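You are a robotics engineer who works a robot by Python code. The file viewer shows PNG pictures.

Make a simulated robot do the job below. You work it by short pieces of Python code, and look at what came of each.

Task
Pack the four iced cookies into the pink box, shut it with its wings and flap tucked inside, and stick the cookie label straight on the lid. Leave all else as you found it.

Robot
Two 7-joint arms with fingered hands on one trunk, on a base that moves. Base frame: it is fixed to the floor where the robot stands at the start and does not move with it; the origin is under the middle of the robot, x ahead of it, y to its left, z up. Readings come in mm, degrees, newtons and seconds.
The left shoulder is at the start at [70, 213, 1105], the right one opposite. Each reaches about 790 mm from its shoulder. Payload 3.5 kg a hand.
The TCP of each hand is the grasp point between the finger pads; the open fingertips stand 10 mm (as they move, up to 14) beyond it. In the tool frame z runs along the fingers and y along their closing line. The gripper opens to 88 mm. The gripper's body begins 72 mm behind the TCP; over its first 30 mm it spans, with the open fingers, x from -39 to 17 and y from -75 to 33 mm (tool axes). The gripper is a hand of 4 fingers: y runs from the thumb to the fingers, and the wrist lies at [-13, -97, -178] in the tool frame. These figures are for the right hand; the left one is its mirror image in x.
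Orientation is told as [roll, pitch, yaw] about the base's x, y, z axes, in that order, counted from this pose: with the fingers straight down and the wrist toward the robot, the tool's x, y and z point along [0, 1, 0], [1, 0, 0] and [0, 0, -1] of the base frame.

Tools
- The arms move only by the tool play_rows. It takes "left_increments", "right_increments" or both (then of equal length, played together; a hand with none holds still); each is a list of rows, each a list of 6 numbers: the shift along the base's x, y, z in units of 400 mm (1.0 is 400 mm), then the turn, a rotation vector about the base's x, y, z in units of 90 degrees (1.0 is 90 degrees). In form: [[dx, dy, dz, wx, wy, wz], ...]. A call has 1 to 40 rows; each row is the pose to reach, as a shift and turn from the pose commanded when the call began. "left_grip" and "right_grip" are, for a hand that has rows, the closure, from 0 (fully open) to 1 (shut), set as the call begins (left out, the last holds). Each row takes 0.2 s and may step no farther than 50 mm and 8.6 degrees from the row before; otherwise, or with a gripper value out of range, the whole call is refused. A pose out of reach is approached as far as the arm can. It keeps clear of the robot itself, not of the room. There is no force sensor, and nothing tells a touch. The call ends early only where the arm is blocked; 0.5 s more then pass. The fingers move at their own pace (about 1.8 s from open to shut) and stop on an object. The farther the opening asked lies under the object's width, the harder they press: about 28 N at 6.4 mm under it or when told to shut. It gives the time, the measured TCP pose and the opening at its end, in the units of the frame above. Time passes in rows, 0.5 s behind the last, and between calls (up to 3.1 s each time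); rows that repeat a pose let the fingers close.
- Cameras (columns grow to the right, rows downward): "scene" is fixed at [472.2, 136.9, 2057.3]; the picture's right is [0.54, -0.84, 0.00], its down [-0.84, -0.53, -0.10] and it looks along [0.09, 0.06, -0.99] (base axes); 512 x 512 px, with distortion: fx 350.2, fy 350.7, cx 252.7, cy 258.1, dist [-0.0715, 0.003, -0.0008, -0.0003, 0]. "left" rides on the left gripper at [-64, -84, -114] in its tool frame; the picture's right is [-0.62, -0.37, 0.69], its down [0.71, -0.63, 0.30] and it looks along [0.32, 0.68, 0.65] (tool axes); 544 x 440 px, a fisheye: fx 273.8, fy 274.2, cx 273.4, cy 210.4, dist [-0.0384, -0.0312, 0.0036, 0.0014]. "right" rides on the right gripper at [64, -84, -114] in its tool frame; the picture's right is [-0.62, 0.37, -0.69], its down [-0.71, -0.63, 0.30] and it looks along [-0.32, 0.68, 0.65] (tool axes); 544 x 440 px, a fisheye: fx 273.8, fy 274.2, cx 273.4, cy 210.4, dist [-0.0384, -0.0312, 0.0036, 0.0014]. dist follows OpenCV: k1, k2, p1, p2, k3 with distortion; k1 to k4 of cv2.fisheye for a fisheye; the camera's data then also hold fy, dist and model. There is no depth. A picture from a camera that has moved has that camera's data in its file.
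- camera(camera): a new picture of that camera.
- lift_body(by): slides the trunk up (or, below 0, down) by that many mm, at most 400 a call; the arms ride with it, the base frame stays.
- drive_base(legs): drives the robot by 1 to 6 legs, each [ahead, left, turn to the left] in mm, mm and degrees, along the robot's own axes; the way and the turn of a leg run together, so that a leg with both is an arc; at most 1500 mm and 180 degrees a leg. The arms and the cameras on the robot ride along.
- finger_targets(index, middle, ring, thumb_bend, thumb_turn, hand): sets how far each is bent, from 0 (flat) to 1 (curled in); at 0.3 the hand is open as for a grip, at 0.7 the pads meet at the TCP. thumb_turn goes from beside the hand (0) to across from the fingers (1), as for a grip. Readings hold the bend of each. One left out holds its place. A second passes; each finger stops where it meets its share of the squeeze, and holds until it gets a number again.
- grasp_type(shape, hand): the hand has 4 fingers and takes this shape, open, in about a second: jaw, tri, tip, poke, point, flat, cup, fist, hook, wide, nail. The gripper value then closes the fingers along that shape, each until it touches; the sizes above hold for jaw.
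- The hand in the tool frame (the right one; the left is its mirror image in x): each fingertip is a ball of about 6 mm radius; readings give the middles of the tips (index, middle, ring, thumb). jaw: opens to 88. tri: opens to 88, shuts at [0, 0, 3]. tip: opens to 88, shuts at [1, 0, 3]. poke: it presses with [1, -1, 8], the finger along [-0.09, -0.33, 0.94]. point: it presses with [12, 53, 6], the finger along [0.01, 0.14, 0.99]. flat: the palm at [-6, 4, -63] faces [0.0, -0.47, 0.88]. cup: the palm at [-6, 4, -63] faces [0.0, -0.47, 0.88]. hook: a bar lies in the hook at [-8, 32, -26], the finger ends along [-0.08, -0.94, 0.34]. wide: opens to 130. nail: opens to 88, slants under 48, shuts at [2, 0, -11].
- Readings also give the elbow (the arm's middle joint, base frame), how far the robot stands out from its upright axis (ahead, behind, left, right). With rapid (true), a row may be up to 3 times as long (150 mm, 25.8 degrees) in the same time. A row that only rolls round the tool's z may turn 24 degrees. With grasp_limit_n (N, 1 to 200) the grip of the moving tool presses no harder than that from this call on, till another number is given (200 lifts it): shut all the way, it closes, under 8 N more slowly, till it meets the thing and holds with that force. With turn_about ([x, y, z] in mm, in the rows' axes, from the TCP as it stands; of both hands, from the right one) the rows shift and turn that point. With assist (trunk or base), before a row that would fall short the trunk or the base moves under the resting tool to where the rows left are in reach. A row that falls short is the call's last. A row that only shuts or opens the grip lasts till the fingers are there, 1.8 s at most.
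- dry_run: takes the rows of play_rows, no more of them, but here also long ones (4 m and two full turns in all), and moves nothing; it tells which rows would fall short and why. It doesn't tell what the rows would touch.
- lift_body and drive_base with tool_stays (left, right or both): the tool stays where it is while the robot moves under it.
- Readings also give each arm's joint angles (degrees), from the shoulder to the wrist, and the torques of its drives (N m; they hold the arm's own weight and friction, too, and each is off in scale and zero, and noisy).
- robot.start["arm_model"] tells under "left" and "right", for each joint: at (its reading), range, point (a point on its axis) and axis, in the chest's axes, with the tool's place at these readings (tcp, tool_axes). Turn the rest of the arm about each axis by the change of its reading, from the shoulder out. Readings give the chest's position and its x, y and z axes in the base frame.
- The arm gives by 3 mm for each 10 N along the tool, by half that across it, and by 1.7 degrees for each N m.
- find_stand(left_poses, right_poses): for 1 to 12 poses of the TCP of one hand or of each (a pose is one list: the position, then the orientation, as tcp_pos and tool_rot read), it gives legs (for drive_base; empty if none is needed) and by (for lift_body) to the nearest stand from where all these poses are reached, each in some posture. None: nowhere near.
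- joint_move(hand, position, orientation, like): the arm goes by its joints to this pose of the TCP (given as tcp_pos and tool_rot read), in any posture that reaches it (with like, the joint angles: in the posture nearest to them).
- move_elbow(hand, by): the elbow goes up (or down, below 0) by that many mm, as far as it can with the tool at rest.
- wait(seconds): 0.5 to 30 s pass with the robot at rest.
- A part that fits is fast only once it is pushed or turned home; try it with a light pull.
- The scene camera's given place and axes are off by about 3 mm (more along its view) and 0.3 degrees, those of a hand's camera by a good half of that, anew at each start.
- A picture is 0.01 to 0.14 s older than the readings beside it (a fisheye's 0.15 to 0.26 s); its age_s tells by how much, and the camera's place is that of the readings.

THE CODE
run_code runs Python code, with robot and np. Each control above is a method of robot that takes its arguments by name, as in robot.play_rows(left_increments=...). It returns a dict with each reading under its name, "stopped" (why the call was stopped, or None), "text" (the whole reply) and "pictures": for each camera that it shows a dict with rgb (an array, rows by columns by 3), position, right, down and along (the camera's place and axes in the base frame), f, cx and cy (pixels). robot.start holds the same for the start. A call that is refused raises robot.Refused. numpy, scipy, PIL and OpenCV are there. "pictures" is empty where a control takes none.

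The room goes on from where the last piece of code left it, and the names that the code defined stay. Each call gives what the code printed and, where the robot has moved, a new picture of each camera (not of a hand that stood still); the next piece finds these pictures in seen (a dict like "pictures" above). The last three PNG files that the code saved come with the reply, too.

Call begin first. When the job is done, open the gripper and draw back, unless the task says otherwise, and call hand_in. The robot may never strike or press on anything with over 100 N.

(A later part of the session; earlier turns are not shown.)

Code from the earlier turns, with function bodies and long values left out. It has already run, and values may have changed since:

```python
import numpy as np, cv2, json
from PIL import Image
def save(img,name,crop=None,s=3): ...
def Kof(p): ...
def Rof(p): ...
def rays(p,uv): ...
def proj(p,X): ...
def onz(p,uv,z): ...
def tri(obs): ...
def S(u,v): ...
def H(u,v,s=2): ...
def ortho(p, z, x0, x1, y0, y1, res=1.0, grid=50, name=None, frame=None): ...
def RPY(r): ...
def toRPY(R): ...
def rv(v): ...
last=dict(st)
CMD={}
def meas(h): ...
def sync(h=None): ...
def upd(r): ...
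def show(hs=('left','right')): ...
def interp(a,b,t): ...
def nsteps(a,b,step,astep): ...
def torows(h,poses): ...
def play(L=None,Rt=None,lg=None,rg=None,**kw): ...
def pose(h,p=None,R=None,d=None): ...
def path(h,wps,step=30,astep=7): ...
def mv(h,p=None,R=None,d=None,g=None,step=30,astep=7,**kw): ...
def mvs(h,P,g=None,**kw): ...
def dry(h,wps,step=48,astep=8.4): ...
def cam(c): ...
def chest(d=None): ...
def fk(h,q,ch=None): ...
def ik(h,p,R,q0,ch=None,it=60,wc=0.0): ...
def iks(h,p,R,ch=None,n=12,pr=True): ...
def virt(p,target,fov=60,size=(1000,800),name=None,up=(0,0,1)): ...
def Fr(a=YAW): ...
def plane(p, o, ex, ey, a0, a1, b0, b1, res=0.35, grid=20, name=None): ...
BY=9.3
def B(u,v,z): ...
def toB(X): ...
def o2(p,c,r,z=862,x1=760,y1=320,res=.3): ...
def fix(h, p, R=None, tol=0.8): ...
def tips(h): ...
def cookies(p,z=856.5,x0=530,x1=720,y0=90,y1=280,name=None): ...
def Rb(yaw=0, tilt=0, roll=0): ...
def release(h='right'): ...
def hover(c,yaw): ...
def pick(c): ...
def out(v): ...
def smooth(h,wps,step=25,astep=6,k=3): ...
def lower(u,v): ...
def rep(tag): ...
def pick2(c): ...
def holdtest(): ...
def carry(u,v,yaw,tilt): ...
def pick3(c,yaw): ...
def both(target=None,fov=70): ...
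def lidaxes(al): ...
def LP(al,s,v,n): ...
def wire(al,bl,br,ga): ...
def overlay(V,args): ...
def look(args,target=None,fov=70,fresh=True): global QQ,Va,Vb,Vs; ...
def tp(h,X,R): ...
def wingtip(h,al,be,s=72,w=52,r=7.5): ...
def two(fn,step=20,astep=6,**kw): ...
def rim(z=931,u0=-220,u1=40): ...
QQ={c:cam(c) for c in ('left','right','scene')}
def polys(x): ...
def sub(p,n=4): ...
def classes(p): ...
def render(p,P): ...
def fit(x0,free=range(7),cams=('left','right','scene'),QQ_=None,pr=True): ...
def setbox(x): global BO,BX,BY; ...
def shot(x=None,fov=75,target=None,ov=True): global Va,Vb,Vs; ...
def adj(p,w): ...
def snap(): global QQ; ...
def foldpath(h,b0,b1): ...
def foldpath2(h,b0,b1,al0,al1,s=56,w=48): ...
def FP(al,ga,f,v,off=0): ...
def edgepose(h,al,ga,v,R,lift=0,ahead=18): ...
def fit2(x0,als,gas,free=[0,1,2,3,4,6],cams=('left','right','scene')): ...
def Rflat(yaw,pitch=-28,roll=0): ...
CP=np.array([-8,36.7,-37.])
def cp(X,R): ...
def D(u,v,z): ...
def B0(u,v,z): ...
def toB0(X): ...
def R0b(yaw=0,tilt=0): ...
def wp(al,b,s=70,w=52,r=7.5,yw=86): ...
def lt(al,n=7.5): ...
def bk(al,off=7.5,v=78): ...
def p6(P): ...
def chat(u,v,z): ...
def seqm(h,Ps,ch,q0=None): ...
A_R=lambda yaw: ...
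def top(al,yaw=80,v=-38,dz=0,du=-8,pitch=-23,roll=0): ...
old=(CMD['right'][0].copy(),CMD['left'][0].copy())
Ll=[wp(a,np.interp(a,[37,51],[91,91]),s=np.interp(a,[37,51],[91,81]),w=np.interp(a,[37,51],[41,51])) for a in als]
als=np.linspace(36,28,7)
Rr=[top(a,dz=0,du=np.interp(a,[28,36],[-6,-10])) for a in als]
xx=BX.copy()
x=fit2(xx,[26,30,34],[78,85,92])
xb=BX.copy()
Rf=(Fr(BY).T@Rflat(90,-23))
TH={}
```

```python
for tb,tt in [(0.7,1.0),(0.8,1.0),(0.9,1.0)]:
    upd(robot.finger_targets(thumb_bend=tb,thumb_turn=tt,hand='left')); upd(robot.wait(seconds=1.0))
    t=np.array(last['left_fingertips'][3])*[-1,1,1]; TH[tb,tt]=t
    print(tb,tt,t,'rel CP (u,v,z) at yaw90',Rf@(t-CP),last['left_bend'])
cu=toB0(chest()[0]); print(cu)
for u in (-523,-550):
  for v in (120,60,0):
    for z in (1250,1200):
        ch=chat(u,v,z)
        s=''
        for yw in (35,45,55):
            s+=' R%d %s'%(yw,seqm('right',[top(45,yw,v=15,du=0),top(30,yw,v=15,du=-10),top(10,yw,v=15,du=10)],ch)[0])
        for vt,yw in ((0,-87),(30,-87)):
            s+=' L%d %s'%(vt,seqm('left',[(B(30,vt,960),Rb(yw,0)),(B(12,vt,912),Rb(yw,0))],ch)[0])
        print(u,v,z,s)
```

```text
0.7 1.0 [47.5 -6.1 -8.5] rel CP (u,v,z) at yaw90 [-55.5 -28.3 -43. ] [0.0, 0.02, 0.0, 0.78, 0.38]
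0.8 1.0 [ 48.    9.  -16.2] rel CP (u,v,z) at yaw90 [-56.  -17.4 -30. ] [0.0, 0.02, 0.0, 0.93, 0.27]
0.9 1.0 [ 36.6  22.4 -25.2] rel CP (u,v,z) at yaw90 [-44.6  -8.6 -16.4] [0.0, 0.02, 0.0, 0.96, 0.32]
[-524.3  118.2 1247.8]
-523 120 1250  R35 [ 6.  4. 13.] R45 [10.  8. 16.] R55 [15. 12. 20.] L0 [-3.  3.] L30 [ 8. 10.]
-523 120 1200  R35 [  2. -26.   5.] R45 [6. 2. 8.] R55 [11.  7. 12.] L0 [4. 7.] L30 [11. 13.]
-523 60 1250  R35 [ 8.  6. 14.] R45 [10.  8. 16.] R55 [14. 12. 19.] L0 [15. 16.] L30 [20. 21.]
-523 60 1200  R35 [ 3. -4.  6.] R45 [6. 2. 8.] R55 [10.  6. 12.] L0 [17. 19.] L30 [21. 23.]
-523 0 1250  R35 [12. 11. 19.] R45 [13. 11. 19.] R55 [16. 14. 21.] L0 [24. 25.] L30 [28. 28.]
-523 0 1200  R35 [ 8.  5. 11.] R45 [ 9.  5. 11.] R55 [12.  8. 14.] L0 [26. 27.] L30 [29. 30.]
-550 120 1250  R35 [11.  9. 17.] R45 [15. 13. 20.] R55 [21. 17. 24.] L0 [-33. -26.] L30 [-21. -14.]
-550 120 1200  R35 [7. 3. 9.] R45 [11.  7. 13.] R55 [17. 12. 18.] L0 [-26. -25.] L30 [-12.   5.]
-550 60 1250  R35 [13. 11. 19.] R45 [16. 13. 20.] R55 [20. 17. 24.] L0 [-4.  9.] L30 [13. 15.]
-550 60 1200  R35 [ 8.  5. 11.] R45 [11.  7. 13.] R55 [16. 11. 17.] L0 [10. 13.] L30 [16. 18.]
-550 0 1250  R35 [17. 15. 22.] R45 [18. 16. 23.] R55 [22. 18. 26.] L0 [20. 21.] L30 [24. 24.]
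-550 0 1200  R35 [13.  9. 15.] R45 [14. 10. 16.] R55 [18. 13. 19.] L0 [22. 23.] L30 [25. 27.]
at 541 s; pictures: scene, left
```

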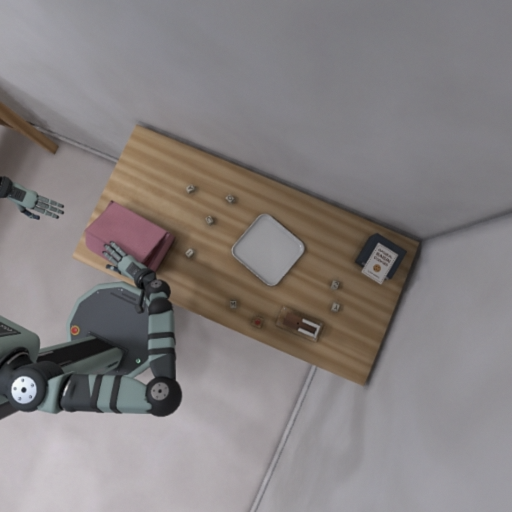

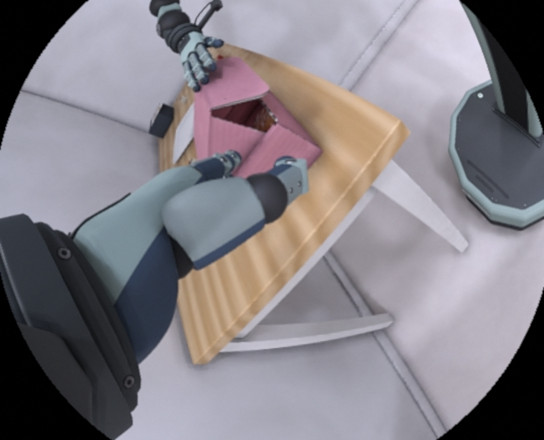

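```python
upd(robot.grasp_type(shape='jaw',hand='left')); upd(robot.wait(seconds=1.5))
print(last['left_bend'],last['left_fingertips'])
upd(robot.finger_targets(index=0,middle=0,ring=0,hand='left')); upd(robot.wait(seconds=1.0))
print(last['left_bend'],last['left_fingertips'])
for tb in (0.55,0.7,0.8):
    upd(robot.finger_targets(thumb_bend=tb,hand='left')); upd(robot.wait(seconds=1.0))
    t=np.array(last['left_fingertips'][3])*[-1,1,1]; TH[tb,1]=t
    print(tb,t,'rel CP (u,v,z) at yaw90',Rf@(t-CP),last['left_bend'])
print(last['left_fingertips'])
pp=cam('left'); pr=cam('right'); virt(pr,meas('left')[0],35,size=(800,700),name='a.png');
```

```text
[0.3, 0.3, 0.3, 0.29, 0.97] [[-5.4, 51.0, 2.0], [8.9, 49.6, 2.8], [23.0, 51.4, -0.1], [0.4, -50.3, 1.2]]
[0.03, 0.01, 0.0, 0.31, 0.99] [[-9.0, 77.3, -15.5], [8.7, 89.3, -15.8], [27.2, 82.9, -19.4], [-0.1, -50.6, 0.8]]
0.55 [  1.6 -36.1   4.3] rel CP (u,v,z) at yaw90 [ -9.6 -50.9 -66.5] [0.0, 0.01, 0.0, 0.32, 1.0]
0.7 [  4.6 -13.5   4.2] rel CP (u,v,z) at yaw90 [-12.6 -30.1 -57.5] [0.0, 0.01, 0.0, 0.2, 1.0]
0.8 [ 5.1  7.9 -4.4] rel CP (u,v,z) at yaw90 [-13.1 -13.8 -41.3] [0.0, 0.01, 0.0, 0.91, 0.82]
[[-9.3, 80.5, -21.3], [8.7, 89.3, -15.8], [27.1, 82.6, -20.5], [-5.1, 7.9, -4.4]]
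at 552 s; pictures: scene, left, a.png
```

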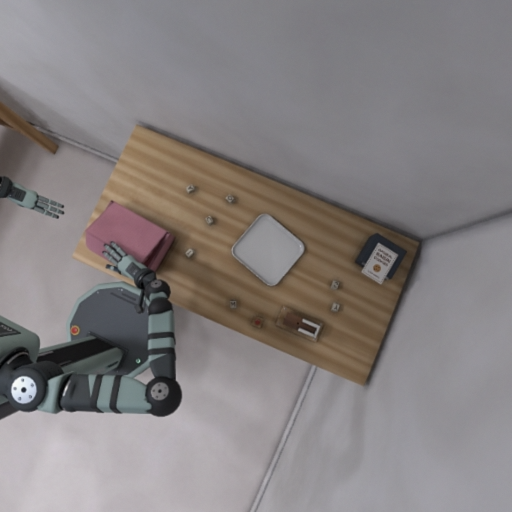

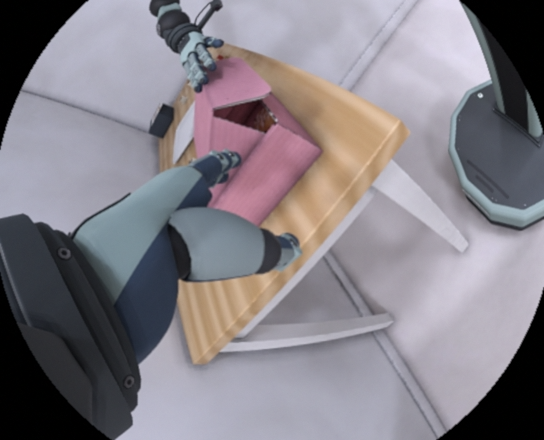

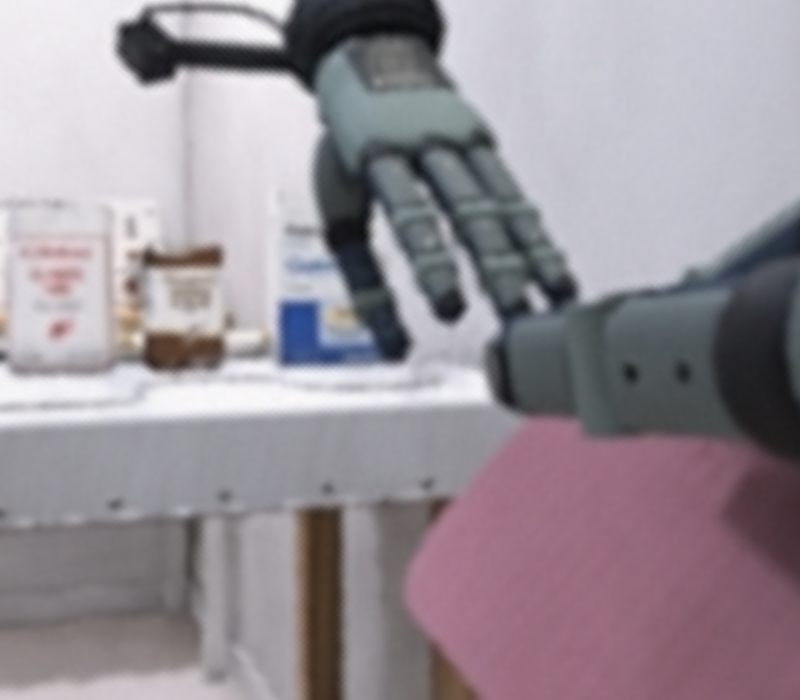

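```python
upd(robot.grasp_type(shape='jaw',hand='left'))
als=np.linspace(30,52,10)
Rr=[top(a,dz=np.interp(a,[30,52],[0,12]),du=-9) for a in als]
mvs('right',Rr)
mv('right',d=D(-10,-10,35),step=12)
snap(); xx=BX.copy(); x=fit2(xx,[34,38,42,46,50],[74,80]); shot(x,fov=70,target=B(-100,30,950)); show()
```

```text
fit: shift from start [ 24.5 -27.    0. ] yaw 3.8 lid 40.2 wingL 87.0 wingR 105.0 flap 77.3
left [336.3 876.  979.3] [  4.8  -0.3 -81.5] w 88.0 err [ 1.2 -0.9  1.3] elbow [136.9, 1059.7, 1375.1] q [126.7, 34.0, 18.8, 107.7, -2.3, -25.8, -105.7]
right [ 362.3  522.  1041.9] [ -0.2 -23.3  84.6] w 0.0 err [-0.1  1.5 -2.2] elbow [143.1, 183.0, 1252.1] q [101.6, 77.8, 68.2, 114.9, 27.0, -31.9, -114.4]
at 557 s; pictures: scene, right, left, a.png, b.png
```

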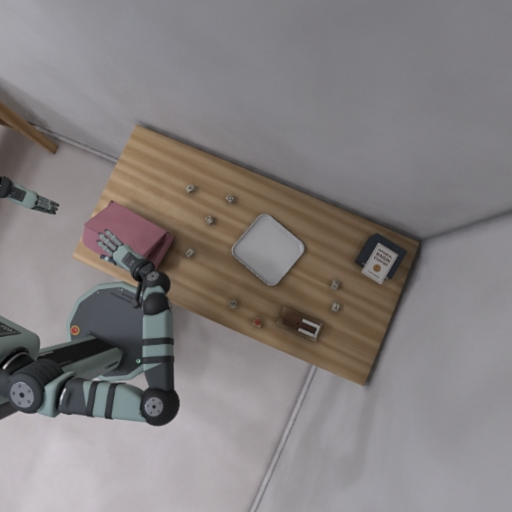

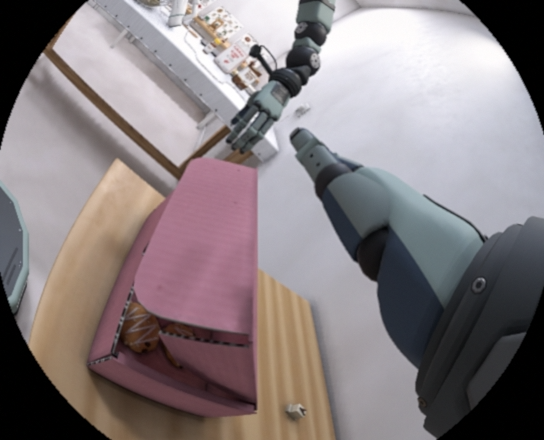

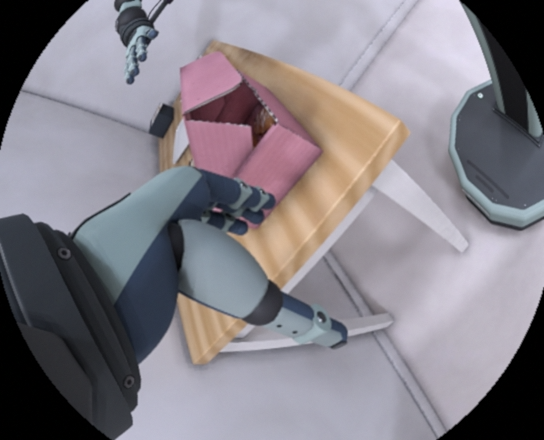

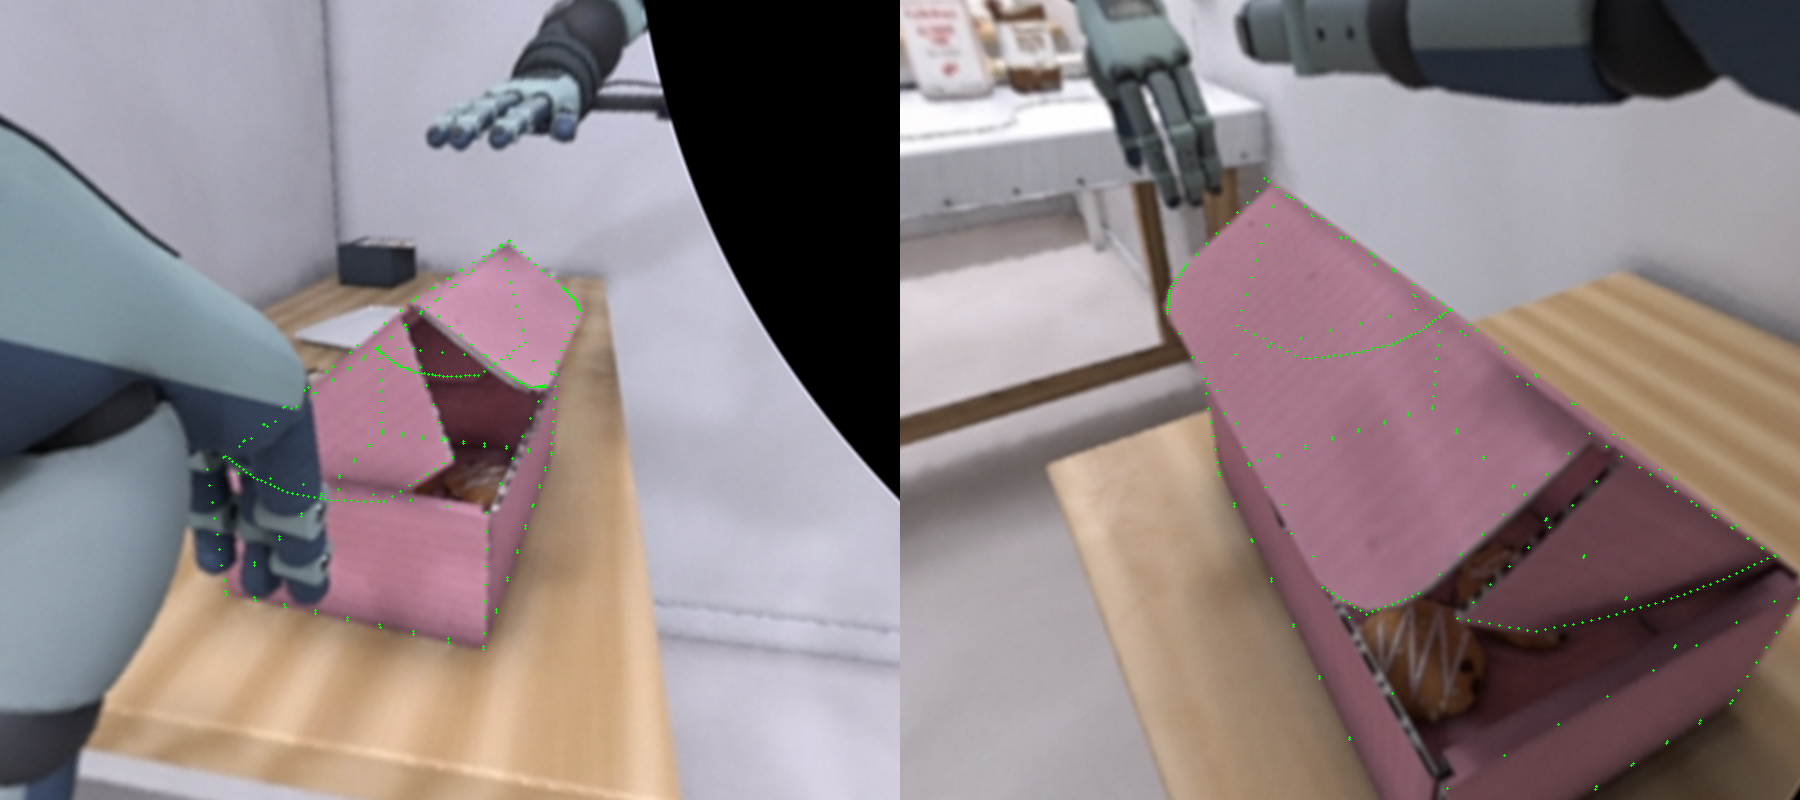

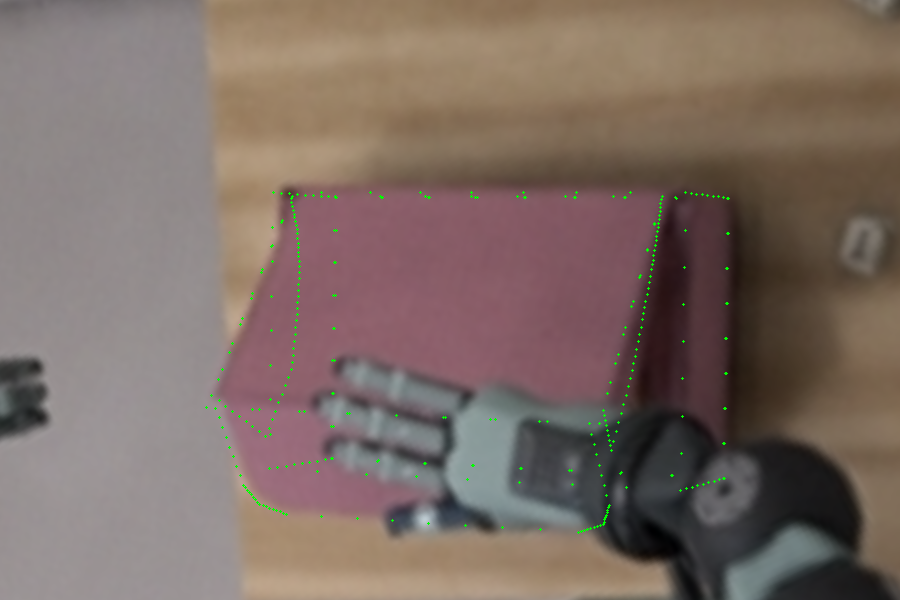

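```python
xb=x.copy(); xb[:3]=[*(B0(24,-26.7,0)[:2]),4.0]; setbox(xb)
play(L=path('left',[pose('left',d=D(90,0,60))],25),Rt=path('right',[pose('right',d=D(-20,30,35))],25))
upd(robot.drive_base(legs=[[-10,-85,0]])); sync()
upd(robot.grasp_type(shape='jaw',hand='right')); upd(robot.wait(seconds=1.5))
upd(robot.finger_targets(index=0,middle=0,ring=0,hand='right')); upd(robot.wait(seconds=0.5))
upd(robot.finger_targets(thumb_bend=0.77,hand='right')); upd(robot.wait(seconds=1.5))
print(last['right_fingertips'],last['right_bend']); print(toB0(chest()[0])); show()
W=[(B(45,120,1030),Rb(-87,0)),(B(40,20,1000),Rb(-87,0)),(B(35,20,915),Rb(-87,0))]
dry('left',W)
```

```text
[[9.0, 82.3, -21.6], [-9.0, 89.5, -17.4], [-27.1, 81.9, -20.4], [4.8, 4.3, -1.7]] [0.0, 0.0, 0.0, 0.87, 0.83]
[-534.3   35.  1248.5]
left [ 428.9  799.8 1038.6] [  4.8  -0.3 -81.6] w 88.0 err [-0.8  1.5 -1.4] elbow [165.3, 947.9, 1374.3] q [124.1, 27.3, 25.1, 85.2, -2.6, -43.4, -97.5]
right [ 343.2  465.5 1079.7] [ -0.2 -23.3  84.7] w 64.9 err [ 0.  -0.1  2.2] elbow [143.1, 100.0, 1261.7] q [106.0, 78.4, 70.8, 123.1, 28.8, -27.3, -106.5]
every row is in reach
left fingertips at the last pose, as now bent (base frame): [[512.0, 568.0, 913.0], [526.0, 570.0, 912.0], [540.0, 571.0, 915.0], [505.0, 668.0, 913.0]]
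at 567 s; pictures: scene, right, left
```

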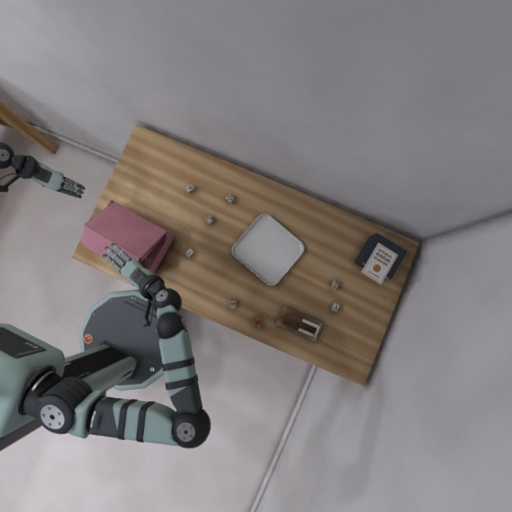

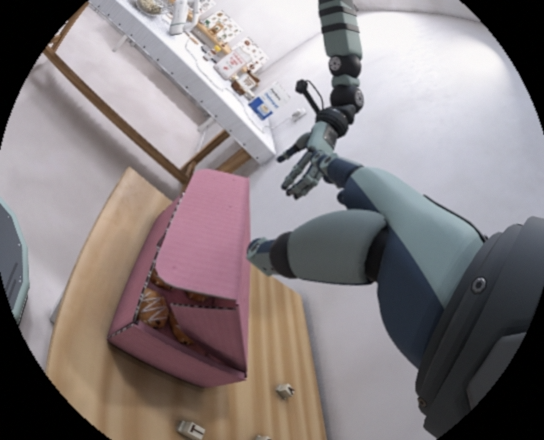

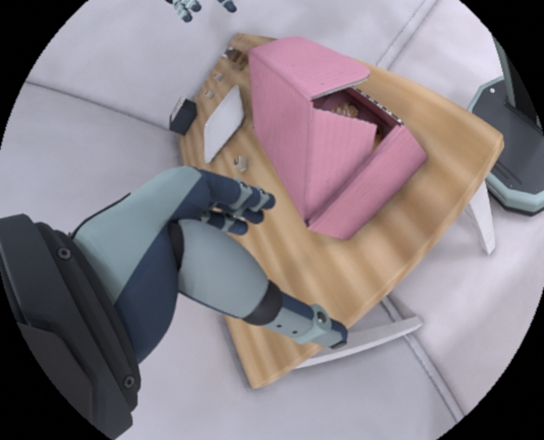

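```python
snap(); x=fit(BX,free=[0,1,2,3,6]); 
mvs('left',smooth('left',W,25,6))
snap(); x=fit(BX,free=[0,1,2,3,6]); shot(x,fov=70,target=B(-40,0,930)); show(); print(toB(tips('left')))
```

```text
fit: shift from start [ 25.  -27.8   0. ] yaw 4.0 lid 40.2 wingL 87.0 wingR 105.0 flap 76.4
fit: shift from start [ 24.2 -25.5   0. ] yaw 3.9 lid 39.8 wingL 87.0 wingR 105.0 flap 81.5
left [511.5 619.7 913.1] [  0.2  -0.2 -82.9] w 88.0 err [-0.1  2.  -1.9] elbow [242.4, 784.0, 1207.2] q [86.9, -6.5, 34.7, 30.8, -3.7, -53.6, -85.1]
right [ 343.5  466.4 1078.3] [ -0.2 -23.3  84.7] w 64.9 err [0.3 0.8 0.8] elbow [143.1, 100.0, 1261.7] q [106.0, 78.3, 70.9, 123.2, 28.8, -27.1, -106.4]
[[ 32.9 -28.4 911. ]
 [ 46.6 -27.2 910. ]
 [ 61.1 -27.6 913.3]
 [ 32.6  72.1 912. ]]
at 572 s; pictures: scene, left, a.png, b.png
```

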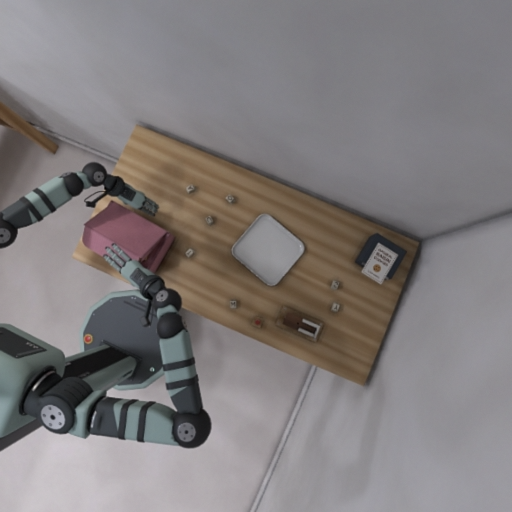

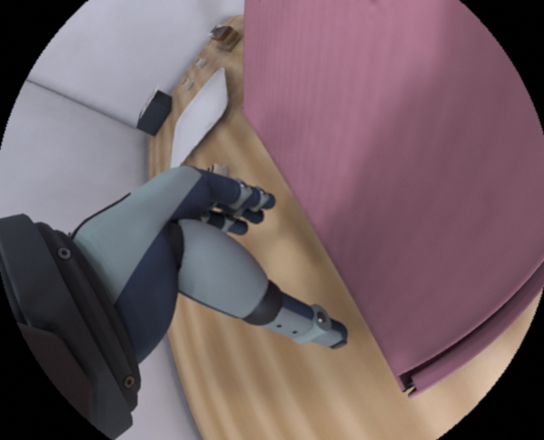

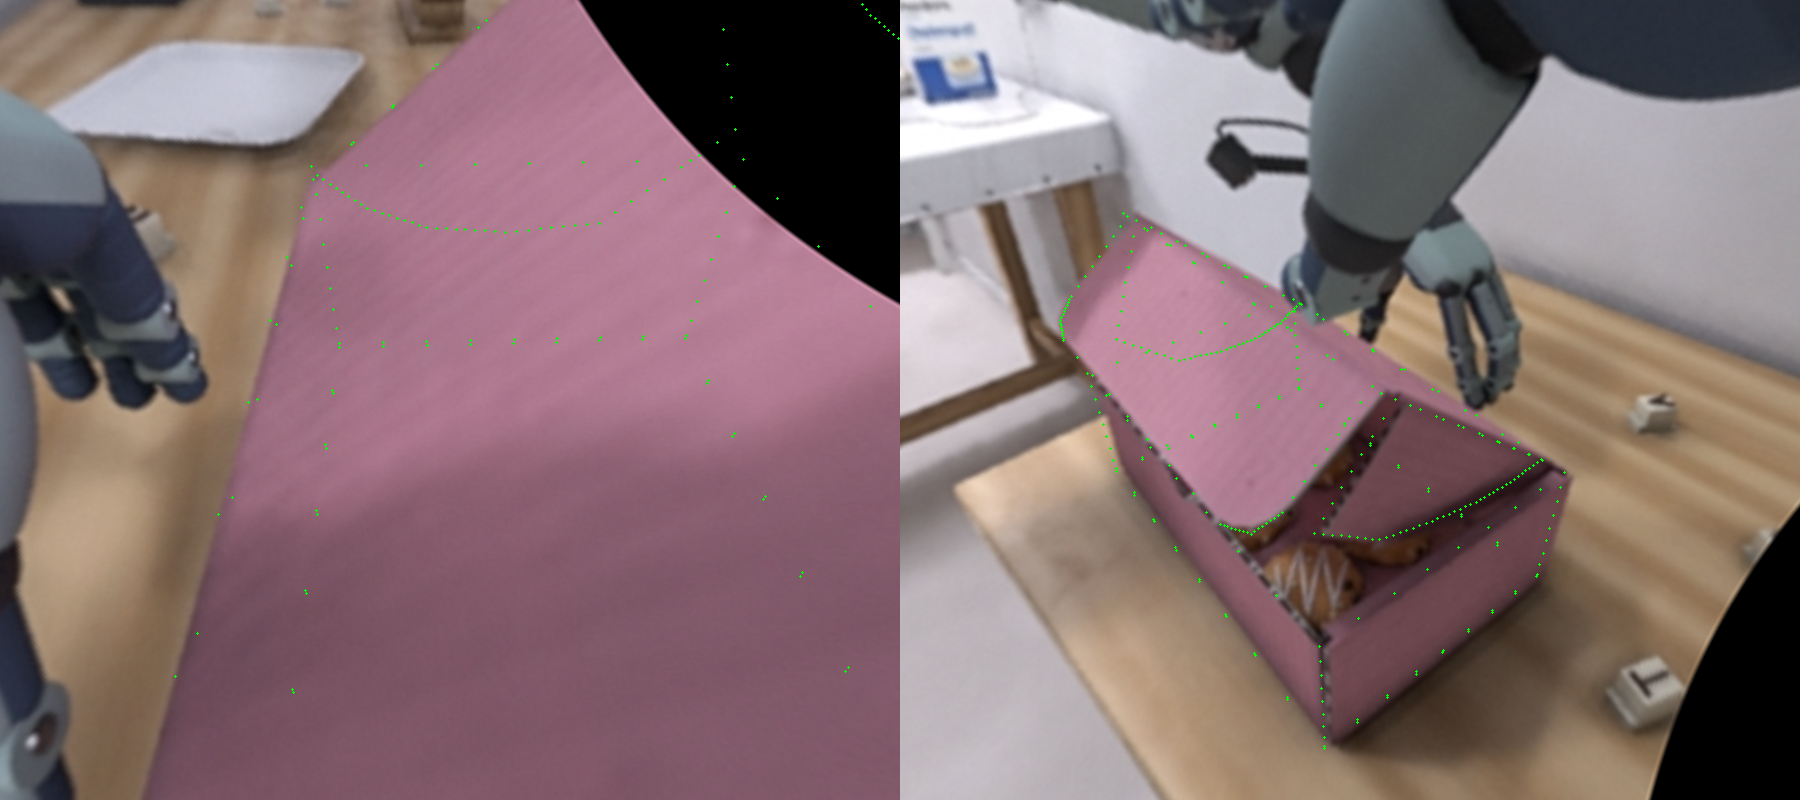

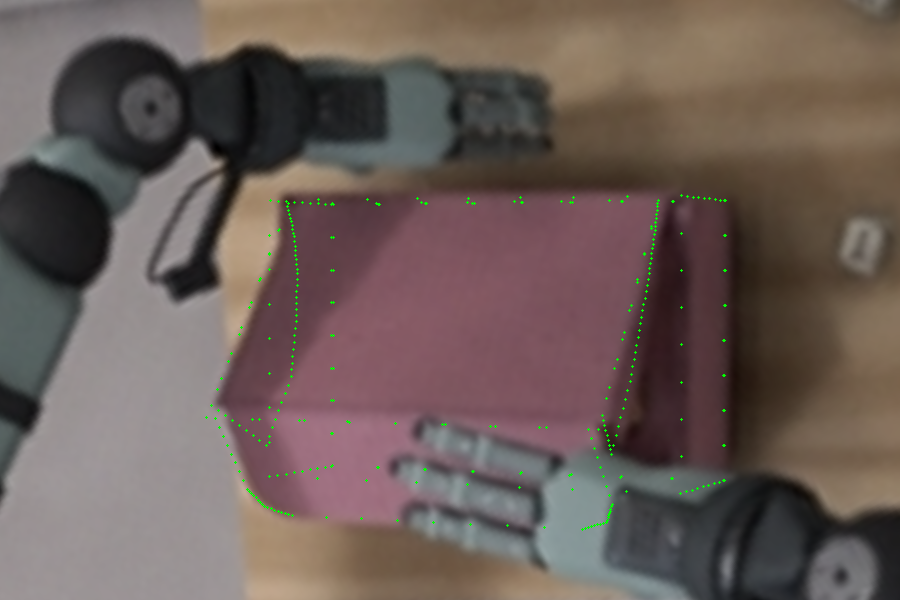

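```python
mv('left',p=B(18,20,912),R=Rb(-86,0),step=8)
mv('left',p=B(0,20,912),step=2.5)
snap(); xx=BX.copy(); xx[:2]+=D(-12,0,0)[:2]; x=fit(xx,free=[0,1,2,3,6]); shot(x,fov=70,target=B(-40,0,930)); show(); setbox(x); print(toB(tips('left')), last['left_fingertips'])
```

```text
fit: shift from start [  7.6 -24.9   0. ] yaw 6.3 lid 39.8 wingL 87.0 wingR 105.0 flap 80.6
left [476.3 615.  911. ] [  0.    0.  -81.9] w 88.0 err [-0.4 -0.3 -1. ] elbow [245.8, 813.6, 1250.3] q [95.7, -1.0, 33.8, 54.7, -4.6, -39.5, -83.9]
right [ 343.7  466.4 1078.3] [ -0.2 -23.3  84.7] w 64.9 err [0.5 0.8 0.8] elbow [143.1, 100.0, 1261.7] q [106.0, 78.4, 70.9, 123.2, 28.8, -27.2, -106.4]
[[ 13.6 -31.6 908.7]
 [ 27.3 -30.6 907.7]
 [ 41.8 -31.4 910.9]
 [ 15.9  70.  910. ]] [[-4.8, 50.2, 2.3], [8.9, 49.7, 3.3], [23.4, 50.9, 0.1], [0.7, -51.2, 1.0]]
at 576 s; pictures: scene, left, a.png, b.png
```

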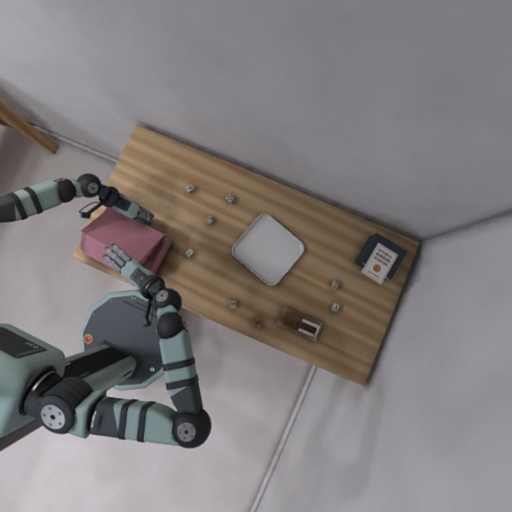

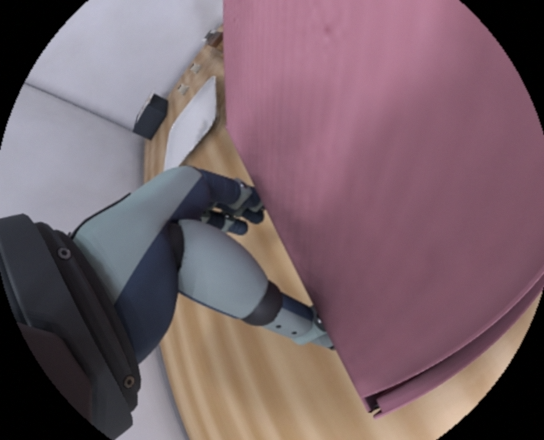

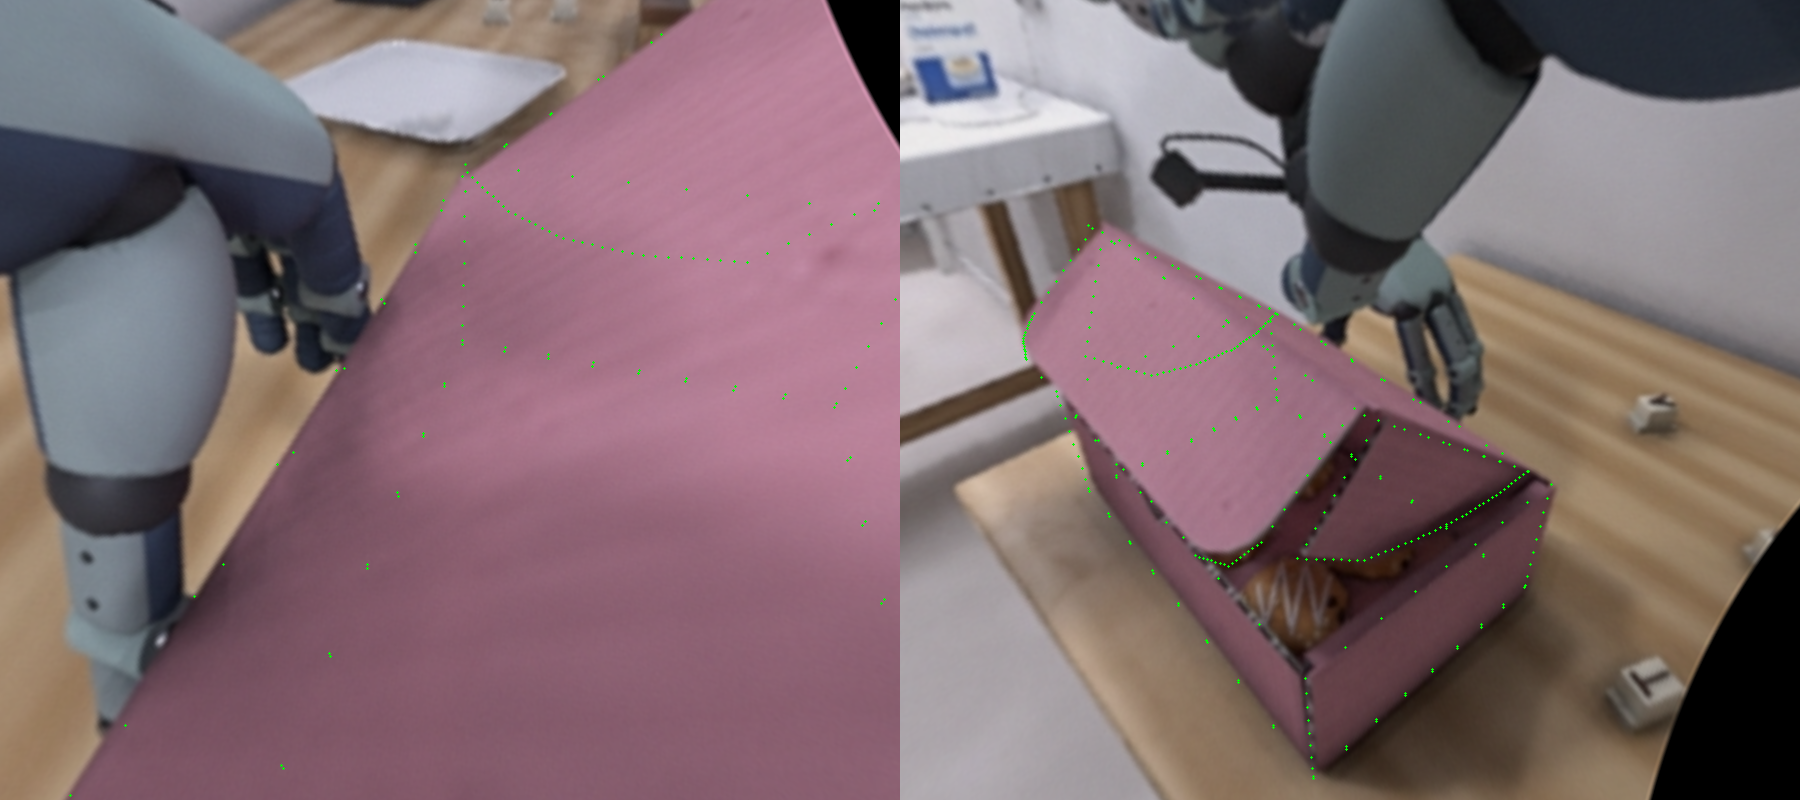

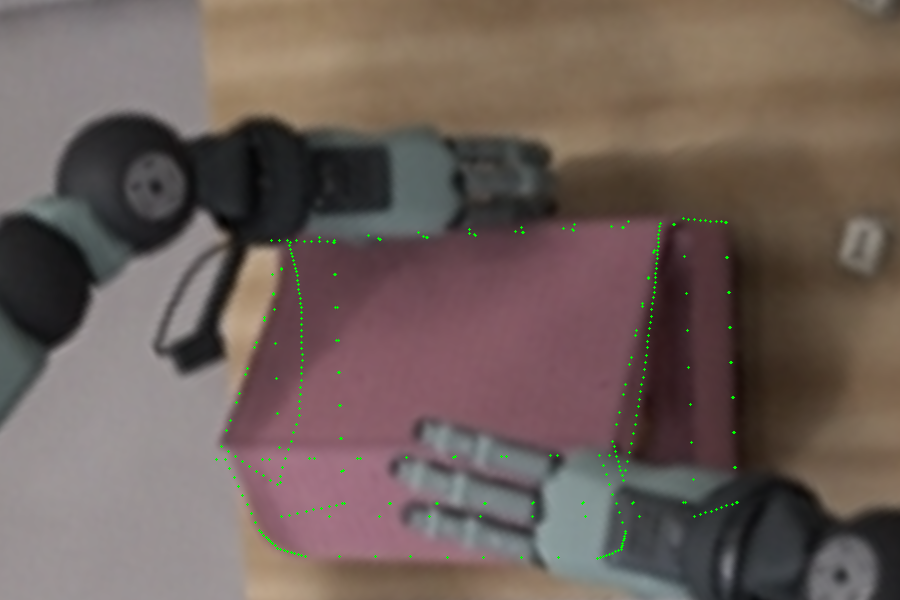

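```python
TT=np.array(last['right_fingertips'][3]); print(TT)
def thp(al,ga,f,off=8.5,v=5,yaw=50,d=(0,0,0)):
    R=Rflat(yaw,-23); return FP(al,ga,f,v,off)+D(*d)-R@TT,R
W=[thp(40,77,52,d=(-15,-20,45)),thp(40,77,52,d=(-10,0,14))]
for w in W: print(toB(w[0]), toB(w[0]+w[1]@CP))
r=dry('right',W+[thp(33,95,50),thp(32,109,48),thp(24,100,46),top(0,50,v=10,du=20)])
if 'every row' in r['text']:
    mvs('right',smooth('right',W,20,5))
snap(); x=fit(BX,free=[0,1,2,3,6]); shot(x,fov=70,target=B(-120,0,960)); show(); print(toB(tips('right')))
```

```text
[ 4.8  4.3 -1.7]
[-170.4  -20.6 1041.8] [-151.8  -10.9 1090.2]
[-165.4   -0.6 1010.8] [-146.8    9.1 1059.2]
right hand would fall short: row 4 (row 4: joint 4 at its end (1 is at the shoulder); short by 24.0 mm and 6.0 degrees; another posture of the arm reaches the last pose; with assist the robot looks for a place from which the rows are in reach)
right fingertips at the last pose, as now bent (base frame): [[349.0, 641.0, 936.0], [369.0, 638.0, 935.0], [380.0, 621.0, 935.0], [317.0, 585.0, 888.0]]
fit: shift from start [  7.6 -24.9   0. ] yaw 6.3 lid 39.8 wingL 87.0 wingR 105.0 flap 80.6
left [476.3 615.  911. ] [  0.    0.  -81.9] w 88.0 err [-0.4 -0.3 -1. ] elbow [245.8, 813.6, 1250.3] q [95.7, -1.0, 33.8, 54.7, -4.6, -39.5, -83.9]
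right [ 343.7  466.4 1078.3] [ -0.2 -23.3  84.7] w 64.9 err [0.5 0.8 0.8] elbow [143.1, 100.0, 1261.7] q [106.0, 78.4, 70.9, 123.2, 28.8, -27.2, -106.4]
[[-126.7  -46.9 1130.7]
 [-107.4  -42.4 1129.7]
 [ -91.3  -54.1 1129.5]
 [-135.3 -110.2 1081.5]]
at 576 s; pictures: scene, a.png, b.png
```

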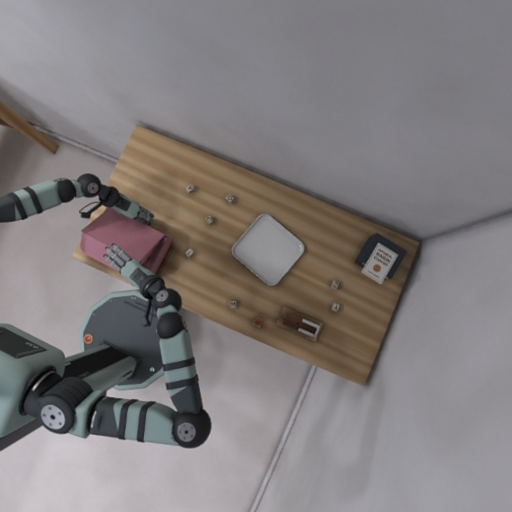

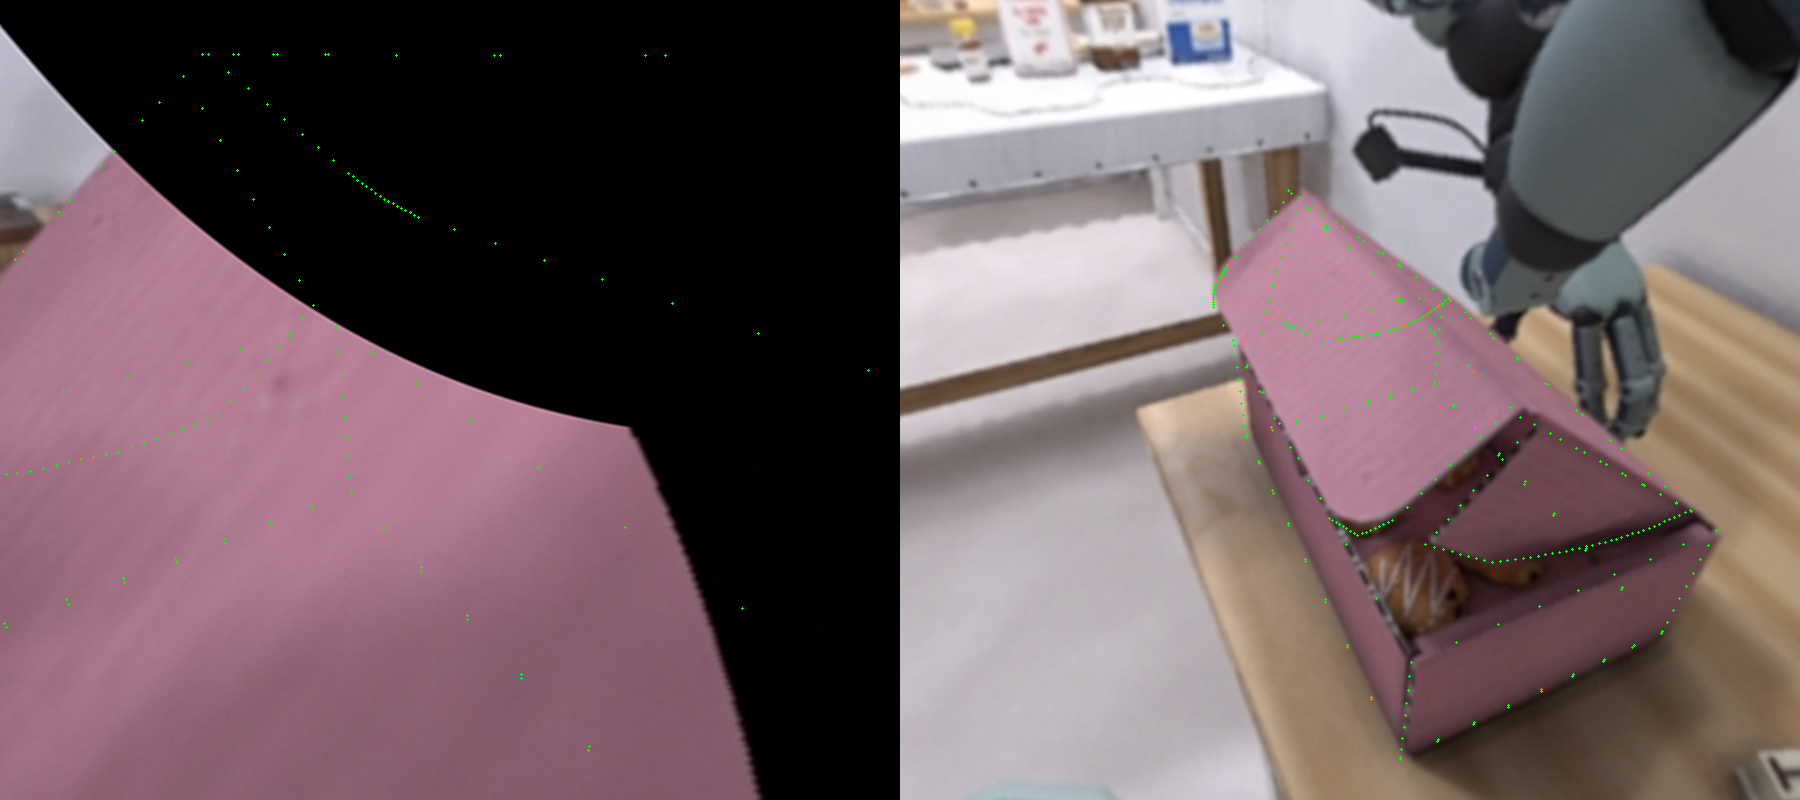

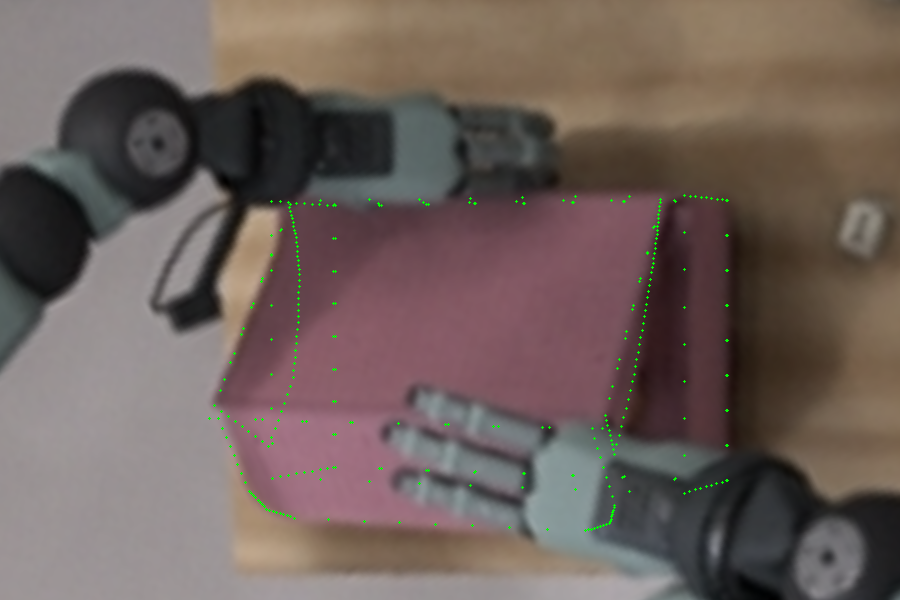

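```python
for du,dv in ((0,0),(-25,-25),(-35,-40)):
    ch=chat(-534+du,35+dv,1248)
    print(du,dv,'L',seqm('left',[CMD['left']],ch))
    for yw in (50,58,66):
        print('  ',yw,seqm('right',[thp(40,77,52,d=(-15,-20,45),yaw=yw),thp(40,77,52,d=(-10,0,14),yaw=yw),thp(33,95,50,yaw=yw),thp(32,109,48,yaw=yw),thp(24,100,46,yaw=yw)],ch)[0])
```

```text
0 0 L (array([22.]), array([ 94.4,  -0.7,  37. ,  52.9,  -0.3, -40.7, -87.3]))
   50 [-46.   1.   9.  11.  12.]
   58 [ 0.  4. 12. 15. 15.]
   66 [ 4.  8. 16. 18. 19.]
-25 -25 L (array([22.]), array([ 91.1,  -1. ,  33.7,  42.5,  -5.1, -48.1, -85.5]))
   50 [ 2.  7. 14. 17. 17.]
   58 [ 6. 10. 17. 20. 20.]
   66 [10. 14. 21. 24. 24.]
-35 -40 L (array([22.]), array([ 89.3,  -0.7,  32.7,  37.6,  -7. , -51.7, -85.1]))
   50 [ 5. 10. 17. 20. 20.]
   58 [ 8. 13. 20. 23. 23.]
   66 [12. 16. 24. 27. 27.]
at 576 s; pictures: none, as the robot has not moved
```

```python
W=[thp(40,77,52,d=(-8,-30,45),yaw=70),thp(40,77,52,d=(-8,0,11),yaw=65)]
r=dry('right',W+[thp(35,85,52,yaw=60),thp(33,95,50,yaw=55),thp(32,109,48,yaw=52),thp(24,100,46,yaw=52)])
if 'every row' in r['text']:
    mvs('right',smooth('right',W,20,5))
def shotR(x,fov=60,target=None,name='a.png'):
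    t=B(-135,-10,950) if target is None else target
    V=virt(QQ['right'],t,fov,size=(1000,800)); im=V['rgb'].copy(); im2=im.copy()
    for q in polys(x):
        q=sub(q,8); ok=(q-V['position'])@V['along']>10
        for u,v in proj(V,q[ok]):
            if 0<=u<im.shape[1] and 0<=v<im.shape[0]: cv2.circle(im,(int(u),int(v)),1,(0,255,0),-1)
    Image.fromarray(np.hstack([im,im2])).save(name); return V
snap(); x=fit(BX,free=[0,1,2,3,6]); shot(x); shotR(x,75); show(); print(toB(tips('right')))
```

```text
every row is in reach
right fingertips at the last pose, as now bent (base frame): [[340.0, 641.0, 997.0], [360.0, 638.0, 996.0], [372.0, 622.0, 996.0], [310.0, 583.0, 949.0]]
fit: shift from start [  7.2 -24.8   0. ] yaw 6.0 lid 40.6 wingL 87.0 wingR 105.0 flap 78.2
left [476.2 615.3 911.1] [  0.    0.  -81.9] w 88.0 err [-0.5  0.  -0.9] elbow [245.8, 813.6, 1250.3] q [95.7, -1.0, 33.8, 54.7, -4.5, -39.5, -83.9]
right [ 301.1  577.1 1008.9] [  0.2 -22.9  71. ] w 64.9 err [0.5 0.4 1.1] elbow [221.7, 149.1, 1242.6] q [91.7, 60.7, 64.7, 136.3, 9.5, 17.1, -99.2]
[[-140.7   65.1 1060.9]
 [-120.9   64.9 1059.7]
 [-108.    49.8 1059.5]
 [-164.4    5.4 1012.2]]
at 578 s; pictures: scene, right, b.png, a.png
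```

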